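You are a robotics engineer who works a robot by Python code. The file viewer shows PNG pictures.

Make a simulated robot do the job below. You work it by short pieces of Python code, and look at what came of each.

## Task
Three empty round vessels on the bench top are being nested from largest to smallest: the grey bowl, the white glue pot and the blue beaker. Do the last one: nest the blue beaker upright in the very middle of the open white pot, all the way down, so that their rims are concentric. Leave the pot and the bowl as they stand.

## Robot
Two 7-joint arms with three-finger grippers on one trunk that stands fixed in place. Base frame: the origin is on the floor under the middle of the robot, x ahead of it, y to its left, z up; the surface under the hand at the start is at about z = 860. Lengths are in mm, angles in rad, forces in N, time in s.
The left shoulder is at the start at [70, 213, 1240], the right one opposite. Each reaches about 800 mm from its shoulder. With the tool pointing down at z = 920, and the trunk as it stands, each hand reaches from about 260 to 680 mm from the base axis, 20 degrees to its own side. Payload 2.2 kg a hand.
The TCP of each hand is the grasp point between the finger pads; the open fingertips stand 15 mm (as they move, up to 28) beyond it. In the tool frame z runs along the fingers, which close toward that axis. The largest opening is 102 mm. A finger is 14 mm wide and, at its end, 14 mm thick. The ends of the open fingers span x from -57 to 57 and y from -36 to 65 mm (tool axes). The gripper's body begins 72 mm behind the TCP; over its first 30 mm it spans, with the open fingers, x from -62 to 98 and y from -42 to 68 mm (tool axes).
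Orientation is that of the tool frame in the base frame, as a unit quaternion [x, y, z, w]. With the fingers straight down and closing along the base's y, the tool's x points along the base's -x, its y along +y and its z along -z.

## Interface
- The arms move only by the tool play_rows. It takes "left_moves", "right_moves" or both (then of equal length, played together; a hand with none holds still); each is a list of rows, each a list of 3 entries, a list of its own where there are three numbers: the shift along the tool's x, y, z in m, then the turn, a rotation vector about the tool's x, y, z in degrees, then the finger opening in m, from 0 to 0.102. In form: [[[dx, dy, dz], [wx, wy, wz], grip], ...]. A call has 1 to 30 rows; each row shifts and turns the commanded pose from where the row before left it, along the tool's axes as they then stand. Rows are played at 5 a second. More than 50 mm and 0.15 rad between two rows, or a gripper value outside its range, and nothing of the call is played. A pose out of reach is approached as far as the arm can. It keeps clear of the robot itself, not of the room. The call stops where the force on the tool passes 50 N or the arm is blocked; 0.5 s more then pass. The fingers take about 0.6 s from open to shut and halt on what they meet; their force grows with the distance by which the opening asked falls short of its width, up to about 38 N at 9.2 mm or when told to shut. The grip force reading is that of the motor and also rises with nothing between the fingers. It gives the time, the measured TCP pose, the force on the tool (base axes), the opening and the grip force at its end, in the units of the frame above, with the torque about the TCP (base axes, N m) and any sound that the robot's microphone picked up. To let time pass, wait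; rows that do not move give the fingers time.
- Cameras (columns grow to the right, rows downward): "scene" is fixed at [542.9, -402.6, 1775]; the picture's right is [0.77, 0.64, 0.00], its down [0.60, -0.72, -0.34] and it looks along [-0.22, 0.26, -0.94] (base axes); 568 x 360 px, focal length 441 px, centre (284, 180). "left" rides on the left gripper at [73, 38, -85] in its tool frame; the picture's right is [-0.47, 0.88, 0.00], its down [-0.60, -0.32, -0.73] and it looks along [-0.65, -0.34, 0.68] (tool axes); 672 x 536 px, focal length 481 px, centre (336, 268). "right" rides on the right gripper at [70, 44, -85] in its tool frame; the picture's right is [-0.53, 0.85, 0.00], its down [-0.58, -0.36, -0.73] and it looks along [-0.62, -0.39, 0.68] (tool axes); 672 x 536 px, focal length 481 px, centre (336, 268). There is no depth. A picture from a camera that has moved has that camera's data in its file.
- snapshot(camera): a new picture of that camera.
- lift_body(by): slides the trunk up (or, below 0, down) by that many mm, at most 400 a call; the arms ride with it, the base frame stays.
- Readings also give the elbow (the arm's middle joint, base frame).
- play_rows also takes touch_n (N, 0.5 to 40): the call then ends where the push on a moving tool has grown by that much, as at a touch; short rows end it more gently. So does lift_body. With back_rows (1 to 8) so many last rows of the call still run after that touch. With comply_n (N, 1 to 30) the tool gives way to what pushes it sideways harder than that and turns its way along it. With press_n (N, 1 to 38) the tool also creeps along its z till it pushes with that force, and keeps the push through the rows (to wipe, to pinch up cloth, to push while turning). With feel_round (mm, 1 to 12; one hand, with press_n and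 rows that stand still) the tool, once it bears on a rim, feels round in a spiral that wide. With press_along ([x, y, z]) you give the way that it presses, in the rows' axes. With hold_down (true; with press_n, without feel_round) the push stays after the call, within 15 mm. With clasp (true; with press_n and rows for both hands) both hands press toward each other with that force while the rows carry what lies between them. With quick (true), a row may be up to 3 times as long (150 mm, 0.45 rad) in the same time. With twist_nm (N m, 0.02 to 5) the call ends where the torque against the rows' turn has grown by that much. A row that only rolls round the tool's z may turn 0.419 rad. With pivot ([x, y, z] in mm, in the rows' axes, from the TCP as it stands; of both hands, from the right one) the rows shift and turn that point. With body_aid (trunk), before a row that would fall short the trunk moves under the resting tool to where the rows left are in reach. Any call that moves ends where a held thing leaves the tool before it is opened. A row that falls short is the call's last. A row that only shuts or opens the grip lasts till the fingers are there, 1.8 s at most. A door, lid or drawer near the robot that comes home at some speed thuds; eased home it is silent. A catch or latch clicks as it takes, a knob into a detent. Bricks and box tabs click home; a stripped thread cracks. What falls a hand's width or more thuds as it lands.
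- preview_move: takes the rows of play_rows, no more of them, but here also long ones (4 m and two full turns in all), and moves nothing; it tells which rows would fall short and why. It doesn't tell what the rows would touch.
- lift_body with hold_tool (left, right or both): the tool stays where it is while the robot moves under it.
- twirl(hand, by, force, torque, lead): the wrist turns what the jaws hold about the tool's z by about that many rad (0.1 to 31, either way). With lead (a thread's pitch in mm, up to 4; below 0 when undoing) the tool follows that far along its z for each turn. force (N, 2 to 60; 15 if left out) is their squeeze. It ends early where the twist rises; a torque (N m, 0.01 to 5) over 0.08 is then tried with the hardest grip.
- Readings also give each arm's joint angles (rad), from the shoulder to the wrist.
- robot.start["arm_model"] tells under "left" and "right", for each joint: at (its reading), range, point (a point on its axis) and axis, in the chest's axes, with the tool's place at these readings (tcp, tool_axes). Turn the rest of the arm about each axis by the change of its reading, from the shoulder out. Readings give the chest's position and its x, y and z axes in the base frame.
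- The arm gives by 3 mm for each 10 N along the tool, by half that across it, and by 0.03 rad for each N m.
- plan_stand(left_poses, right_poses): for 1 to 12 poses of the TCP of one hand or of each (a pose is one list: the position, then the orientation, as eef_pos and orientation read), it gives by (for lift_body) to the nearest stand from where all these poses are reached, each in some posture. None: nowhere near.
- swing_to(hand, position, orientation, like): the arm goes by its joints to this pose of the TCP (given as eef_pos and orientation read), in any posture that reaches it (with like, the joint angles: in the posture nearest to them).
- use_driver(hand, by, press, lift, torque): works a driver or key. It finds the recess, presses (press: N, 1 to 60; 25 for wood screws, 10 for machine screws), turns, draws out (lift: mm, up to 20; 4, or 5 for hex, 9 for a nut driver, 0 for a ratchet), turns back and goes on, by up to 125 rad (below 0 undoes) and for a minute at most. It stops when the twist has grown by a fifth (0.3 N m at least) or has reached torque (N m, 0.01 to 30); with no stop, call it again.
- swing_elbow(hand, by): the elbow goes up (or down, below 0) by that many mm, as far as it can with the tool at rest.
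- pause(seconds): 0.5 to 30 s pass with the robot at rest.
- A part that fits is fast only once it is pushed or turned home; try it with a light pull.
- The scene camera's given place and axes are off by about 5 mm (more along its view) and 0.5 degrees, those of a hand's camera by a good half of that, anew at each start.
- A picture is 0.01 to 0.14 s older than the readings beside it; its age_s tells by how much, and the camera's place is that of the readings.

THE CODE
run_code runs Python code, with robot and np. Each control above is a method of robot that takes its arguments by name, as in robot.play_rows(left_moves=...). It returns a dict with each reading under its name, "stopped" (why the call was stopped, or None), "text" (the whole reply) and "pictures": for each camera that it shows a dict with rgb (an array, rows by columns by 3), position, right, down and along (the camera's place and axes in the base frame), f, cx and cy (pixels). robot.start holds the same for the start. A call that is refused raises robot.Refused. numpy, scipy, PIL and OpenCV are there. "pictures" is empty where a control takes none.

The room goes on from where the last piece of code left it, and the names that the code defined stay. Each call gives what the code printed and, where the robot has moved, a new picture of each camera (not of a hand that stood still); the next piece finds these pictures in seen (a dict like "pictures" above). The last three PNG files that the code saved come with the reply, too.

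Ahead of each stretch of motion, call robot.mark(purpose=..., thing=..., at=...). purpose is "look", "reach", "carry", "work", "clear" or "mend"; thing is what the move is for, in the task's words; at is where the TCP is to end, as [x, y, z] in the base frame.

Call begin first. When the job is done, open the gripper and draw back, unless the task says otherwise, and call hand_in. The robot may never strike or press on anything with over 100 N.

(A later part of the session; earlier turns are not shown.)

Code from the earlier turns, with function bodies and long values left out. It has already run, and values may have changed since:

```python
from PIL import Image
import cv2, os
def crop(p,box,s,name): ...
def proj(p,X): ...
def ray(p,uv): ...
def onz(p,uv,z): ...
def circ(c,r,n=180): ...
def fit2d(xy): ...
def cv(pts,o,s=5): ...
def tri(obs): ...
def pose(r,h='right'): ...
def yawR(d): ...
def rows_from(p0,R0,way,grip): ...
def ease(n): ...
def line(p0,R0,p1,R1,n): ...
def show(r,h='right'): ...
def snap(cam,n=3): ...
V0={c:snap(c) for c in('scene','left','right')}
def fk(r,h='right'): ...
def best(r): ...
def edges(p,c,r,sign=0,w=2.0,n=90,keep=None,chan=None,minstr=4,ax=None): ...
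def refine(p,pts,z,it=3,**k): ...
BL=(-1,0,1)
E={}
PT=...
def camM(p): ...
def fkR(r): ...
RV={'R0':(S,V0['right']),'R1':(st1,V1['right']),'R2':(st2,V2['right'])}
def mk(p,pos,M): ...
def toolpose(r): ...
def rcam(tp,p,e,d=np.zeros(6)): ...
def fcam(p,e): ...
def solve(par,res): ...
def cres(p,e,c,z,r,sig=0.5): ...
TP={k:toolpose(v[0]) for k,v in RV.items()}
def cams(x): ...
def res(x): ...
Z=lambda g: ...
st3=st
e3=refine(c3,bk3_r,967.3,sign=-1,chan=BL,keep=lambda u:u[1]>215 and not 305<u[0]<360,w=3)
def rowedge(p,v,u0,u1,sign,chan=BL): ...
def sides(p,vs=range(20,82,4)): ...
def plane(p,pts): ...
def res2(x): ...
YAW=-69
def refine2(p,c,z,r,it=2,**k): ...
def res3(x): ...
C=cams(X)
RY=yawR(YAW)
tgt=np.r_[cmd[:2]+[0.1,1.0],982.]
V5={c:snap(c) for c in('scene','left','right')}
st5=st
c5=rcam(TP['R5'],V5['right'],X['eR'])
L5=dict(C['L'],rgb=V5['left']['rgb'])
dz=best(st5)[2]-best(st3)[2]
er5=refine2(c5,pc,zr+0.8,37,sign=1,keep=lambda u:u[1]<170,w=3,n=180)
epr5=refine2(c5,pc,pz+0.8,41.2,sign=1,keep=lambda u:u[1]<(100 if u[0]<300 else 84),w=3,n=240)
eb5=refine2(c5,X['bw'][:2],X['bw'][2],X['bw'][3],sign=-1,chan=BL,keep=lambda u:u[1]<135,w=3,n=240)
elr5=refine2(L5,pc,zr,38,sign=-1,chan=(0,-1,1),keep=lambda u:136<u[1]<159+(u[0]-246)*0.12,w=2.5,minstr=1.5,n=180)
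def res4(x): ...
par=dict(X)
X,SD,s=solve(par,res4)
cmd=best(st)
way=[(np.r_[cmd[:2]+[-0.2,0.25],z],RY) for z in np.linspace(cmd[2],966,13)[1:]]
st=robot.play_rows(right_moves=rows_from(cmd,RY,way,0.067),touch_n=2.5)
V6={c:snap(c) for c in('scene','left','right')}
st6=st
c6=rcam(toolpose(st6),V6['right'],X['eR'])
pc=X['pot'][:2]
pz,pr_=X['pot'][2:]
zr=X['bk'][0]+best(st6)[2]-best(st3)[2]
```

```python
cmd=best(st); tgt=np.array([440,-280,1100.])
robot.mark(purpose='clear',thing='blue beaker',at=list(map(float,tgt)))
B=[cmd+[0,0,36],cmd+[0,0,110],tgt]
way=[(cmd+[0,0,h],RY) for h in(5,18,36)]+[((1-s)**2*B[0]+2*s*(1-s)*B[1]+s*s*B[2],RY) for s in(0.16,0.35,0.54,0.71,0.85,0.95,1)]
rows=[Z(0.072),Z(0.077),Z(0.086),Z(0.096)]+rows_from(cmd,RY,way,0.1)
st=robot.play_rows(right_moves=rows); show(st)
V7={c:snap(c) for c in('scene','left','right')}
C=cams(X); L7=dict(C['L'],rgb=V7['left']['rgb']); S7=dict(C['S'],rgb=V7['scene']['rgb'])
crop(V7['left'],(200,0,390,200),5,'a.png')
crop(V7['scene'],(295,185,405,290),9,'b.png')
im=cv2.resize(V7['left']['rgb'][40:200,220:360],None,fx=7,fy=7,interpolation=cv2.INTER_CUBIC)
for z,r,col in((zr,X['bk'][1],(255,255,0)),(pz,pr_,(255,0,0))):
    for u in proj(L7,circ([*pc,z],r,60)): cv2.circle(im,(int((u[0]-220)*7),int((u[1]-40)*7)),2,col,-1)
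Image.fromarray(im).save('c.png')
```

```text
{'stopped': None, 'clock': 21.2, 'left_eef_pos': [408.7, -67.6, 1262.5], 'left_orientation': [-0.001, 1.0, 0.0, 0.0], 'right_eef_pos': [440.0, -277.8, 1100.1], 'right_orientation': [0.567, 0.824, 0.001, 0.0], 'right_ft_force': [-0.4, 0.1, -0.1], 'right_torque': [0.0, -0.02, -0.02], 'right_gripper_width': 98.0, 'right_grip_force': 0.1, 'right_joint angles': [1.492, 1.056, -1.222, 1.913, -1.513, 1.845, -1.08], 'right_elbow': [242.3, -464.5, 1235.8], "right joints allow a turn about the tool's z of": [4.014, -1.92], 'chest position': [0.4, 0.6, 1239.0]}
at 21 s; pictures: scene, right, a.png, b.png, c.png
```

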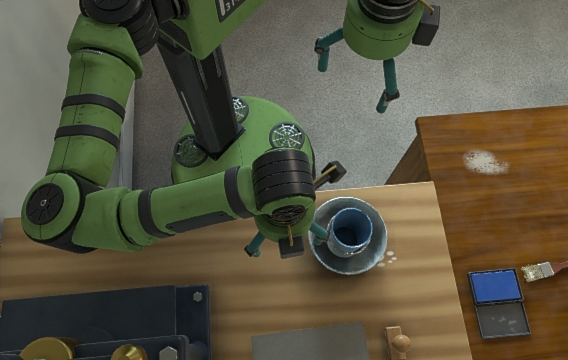

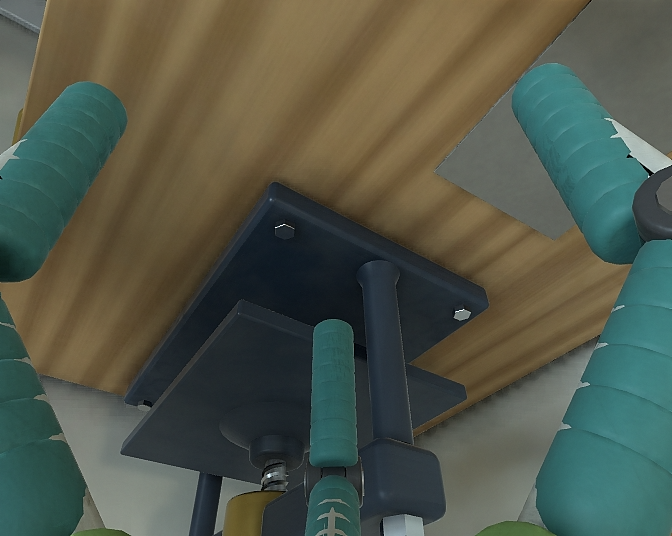

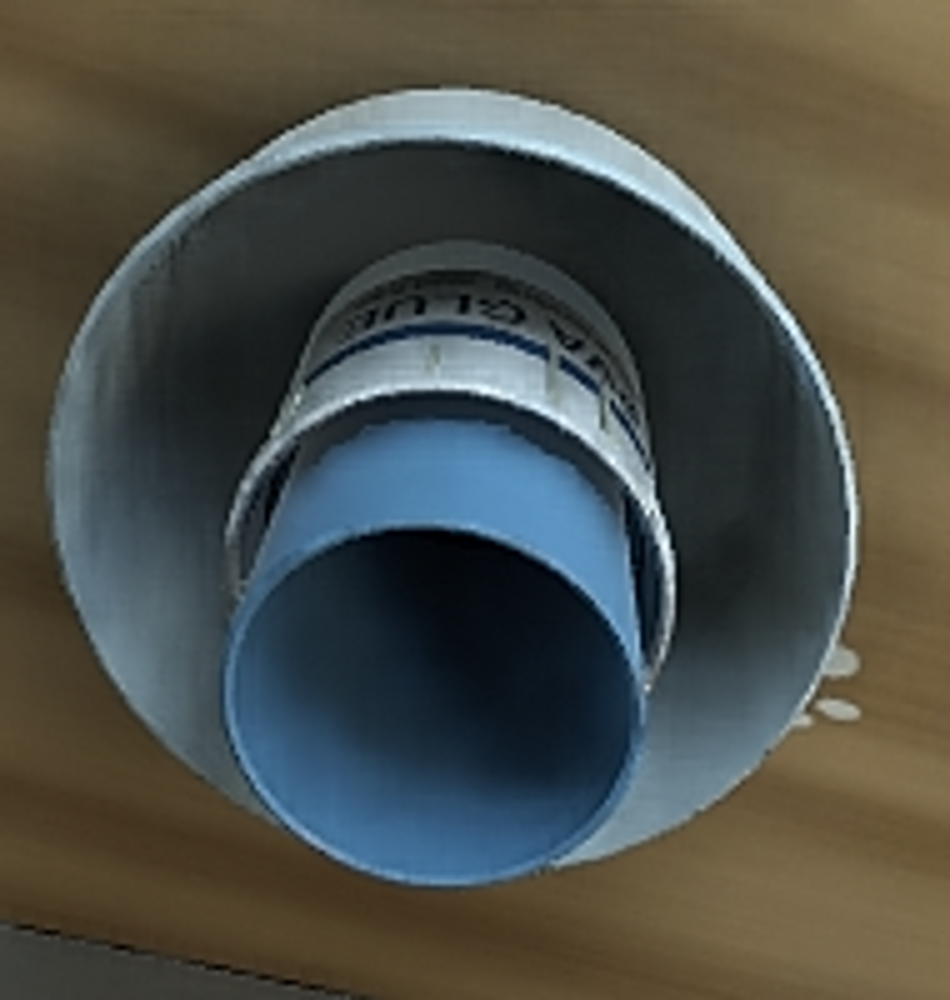

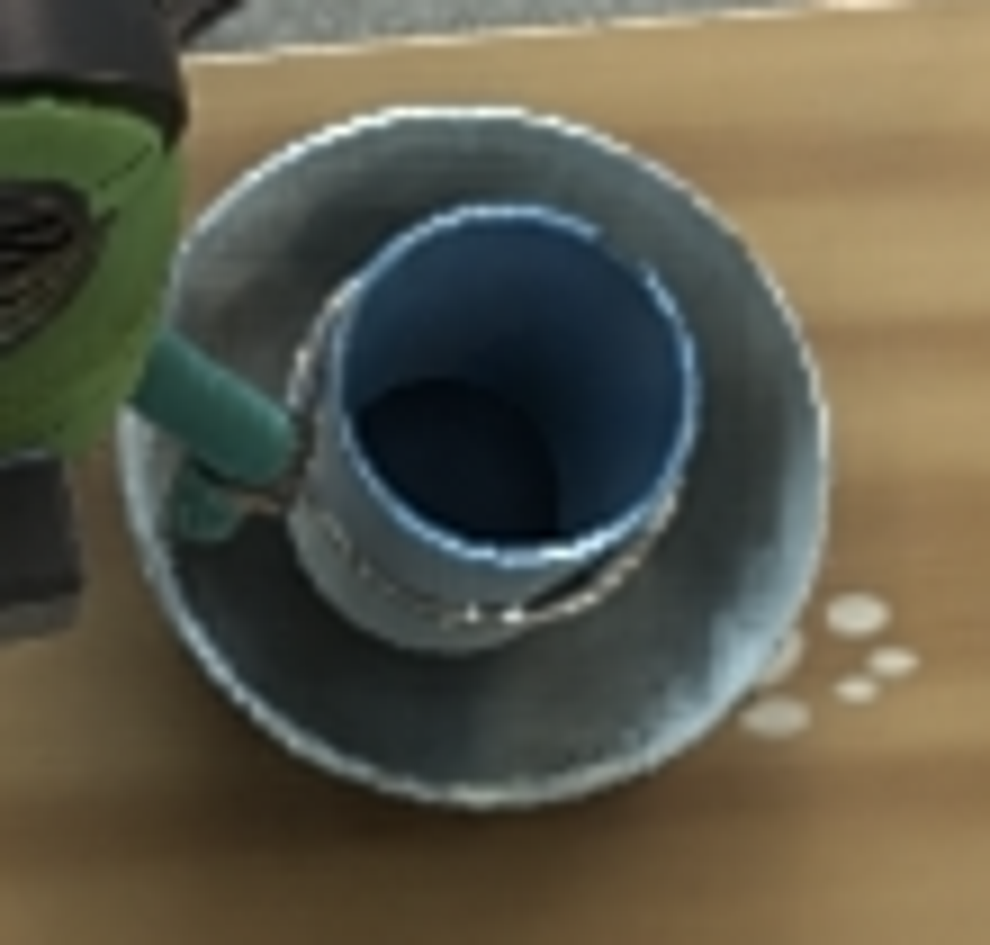

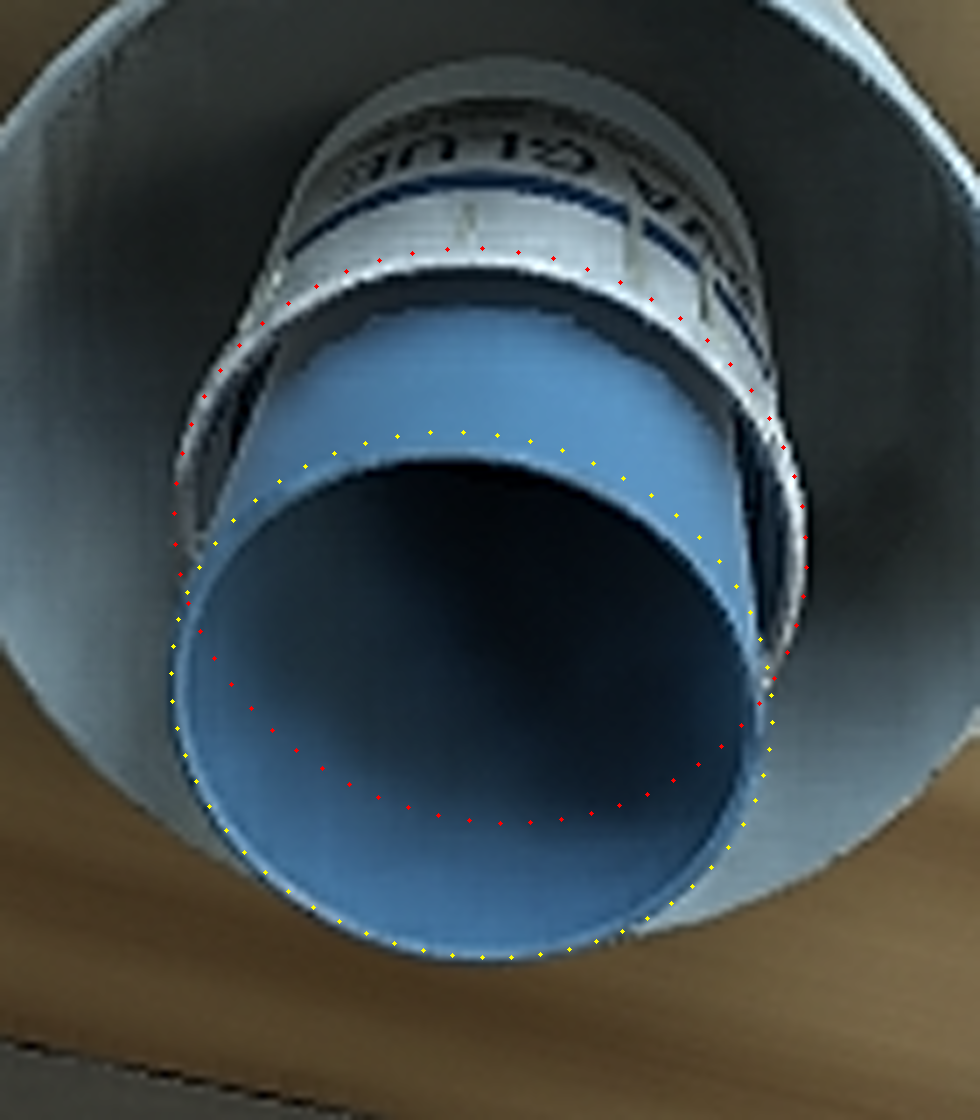

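```python
print('pot axis',pc)
print('left beaker');_=refine2(L7,pc,zr,37.9,sign=-1,chan=BL,keep=lambda u:u[1]>132,w=2.5,n=120)
print('scene beaker');_=refine2(S7,pc,zr,38.4,sign=-1,chan=BL,w=2,n=120)
print('left bowl now');_=refine2(L7,X['bw'][:2],X['bw'][2],X['bw'][3],sign=-1,chan=BL,keep=lambda u:55<u[1]<150,w=2)
print('left bowl start');_=refine2(C['L'],X['bw'][:2],X['bw'][2],X['bw'][3],sign=-1,chan=BL,keep=lambda u:55<u[1]<150,w=2)
g=lambda V:V['left']['rgb'][46:76,262:328].astype(np.float64).mean(2)
print('pot label shift px',cv2.phaseCorrelate(g(V0),g(V7)))
```

```text
pot axis [ 518.338 -173.997]
left beaker
fit [ 518.921 -174.859] 37.69 0.163 60
scene beaker
fit [ 518.336 -174.164] 38.98 0.324 109
left bowl now
fit [ 518.289 -174.238] 77.75 0.138 39
left bowl start
fit [ 518.369 -174.364] 77.84 0.112 37
pot label shift px ((0.18431552278326535, -0.12360551189661884), 0.9518491178788194)
at 21 s; pictures: none, as the robot has not moved
```

Request:
hand_in()

```text
Handed in.
```

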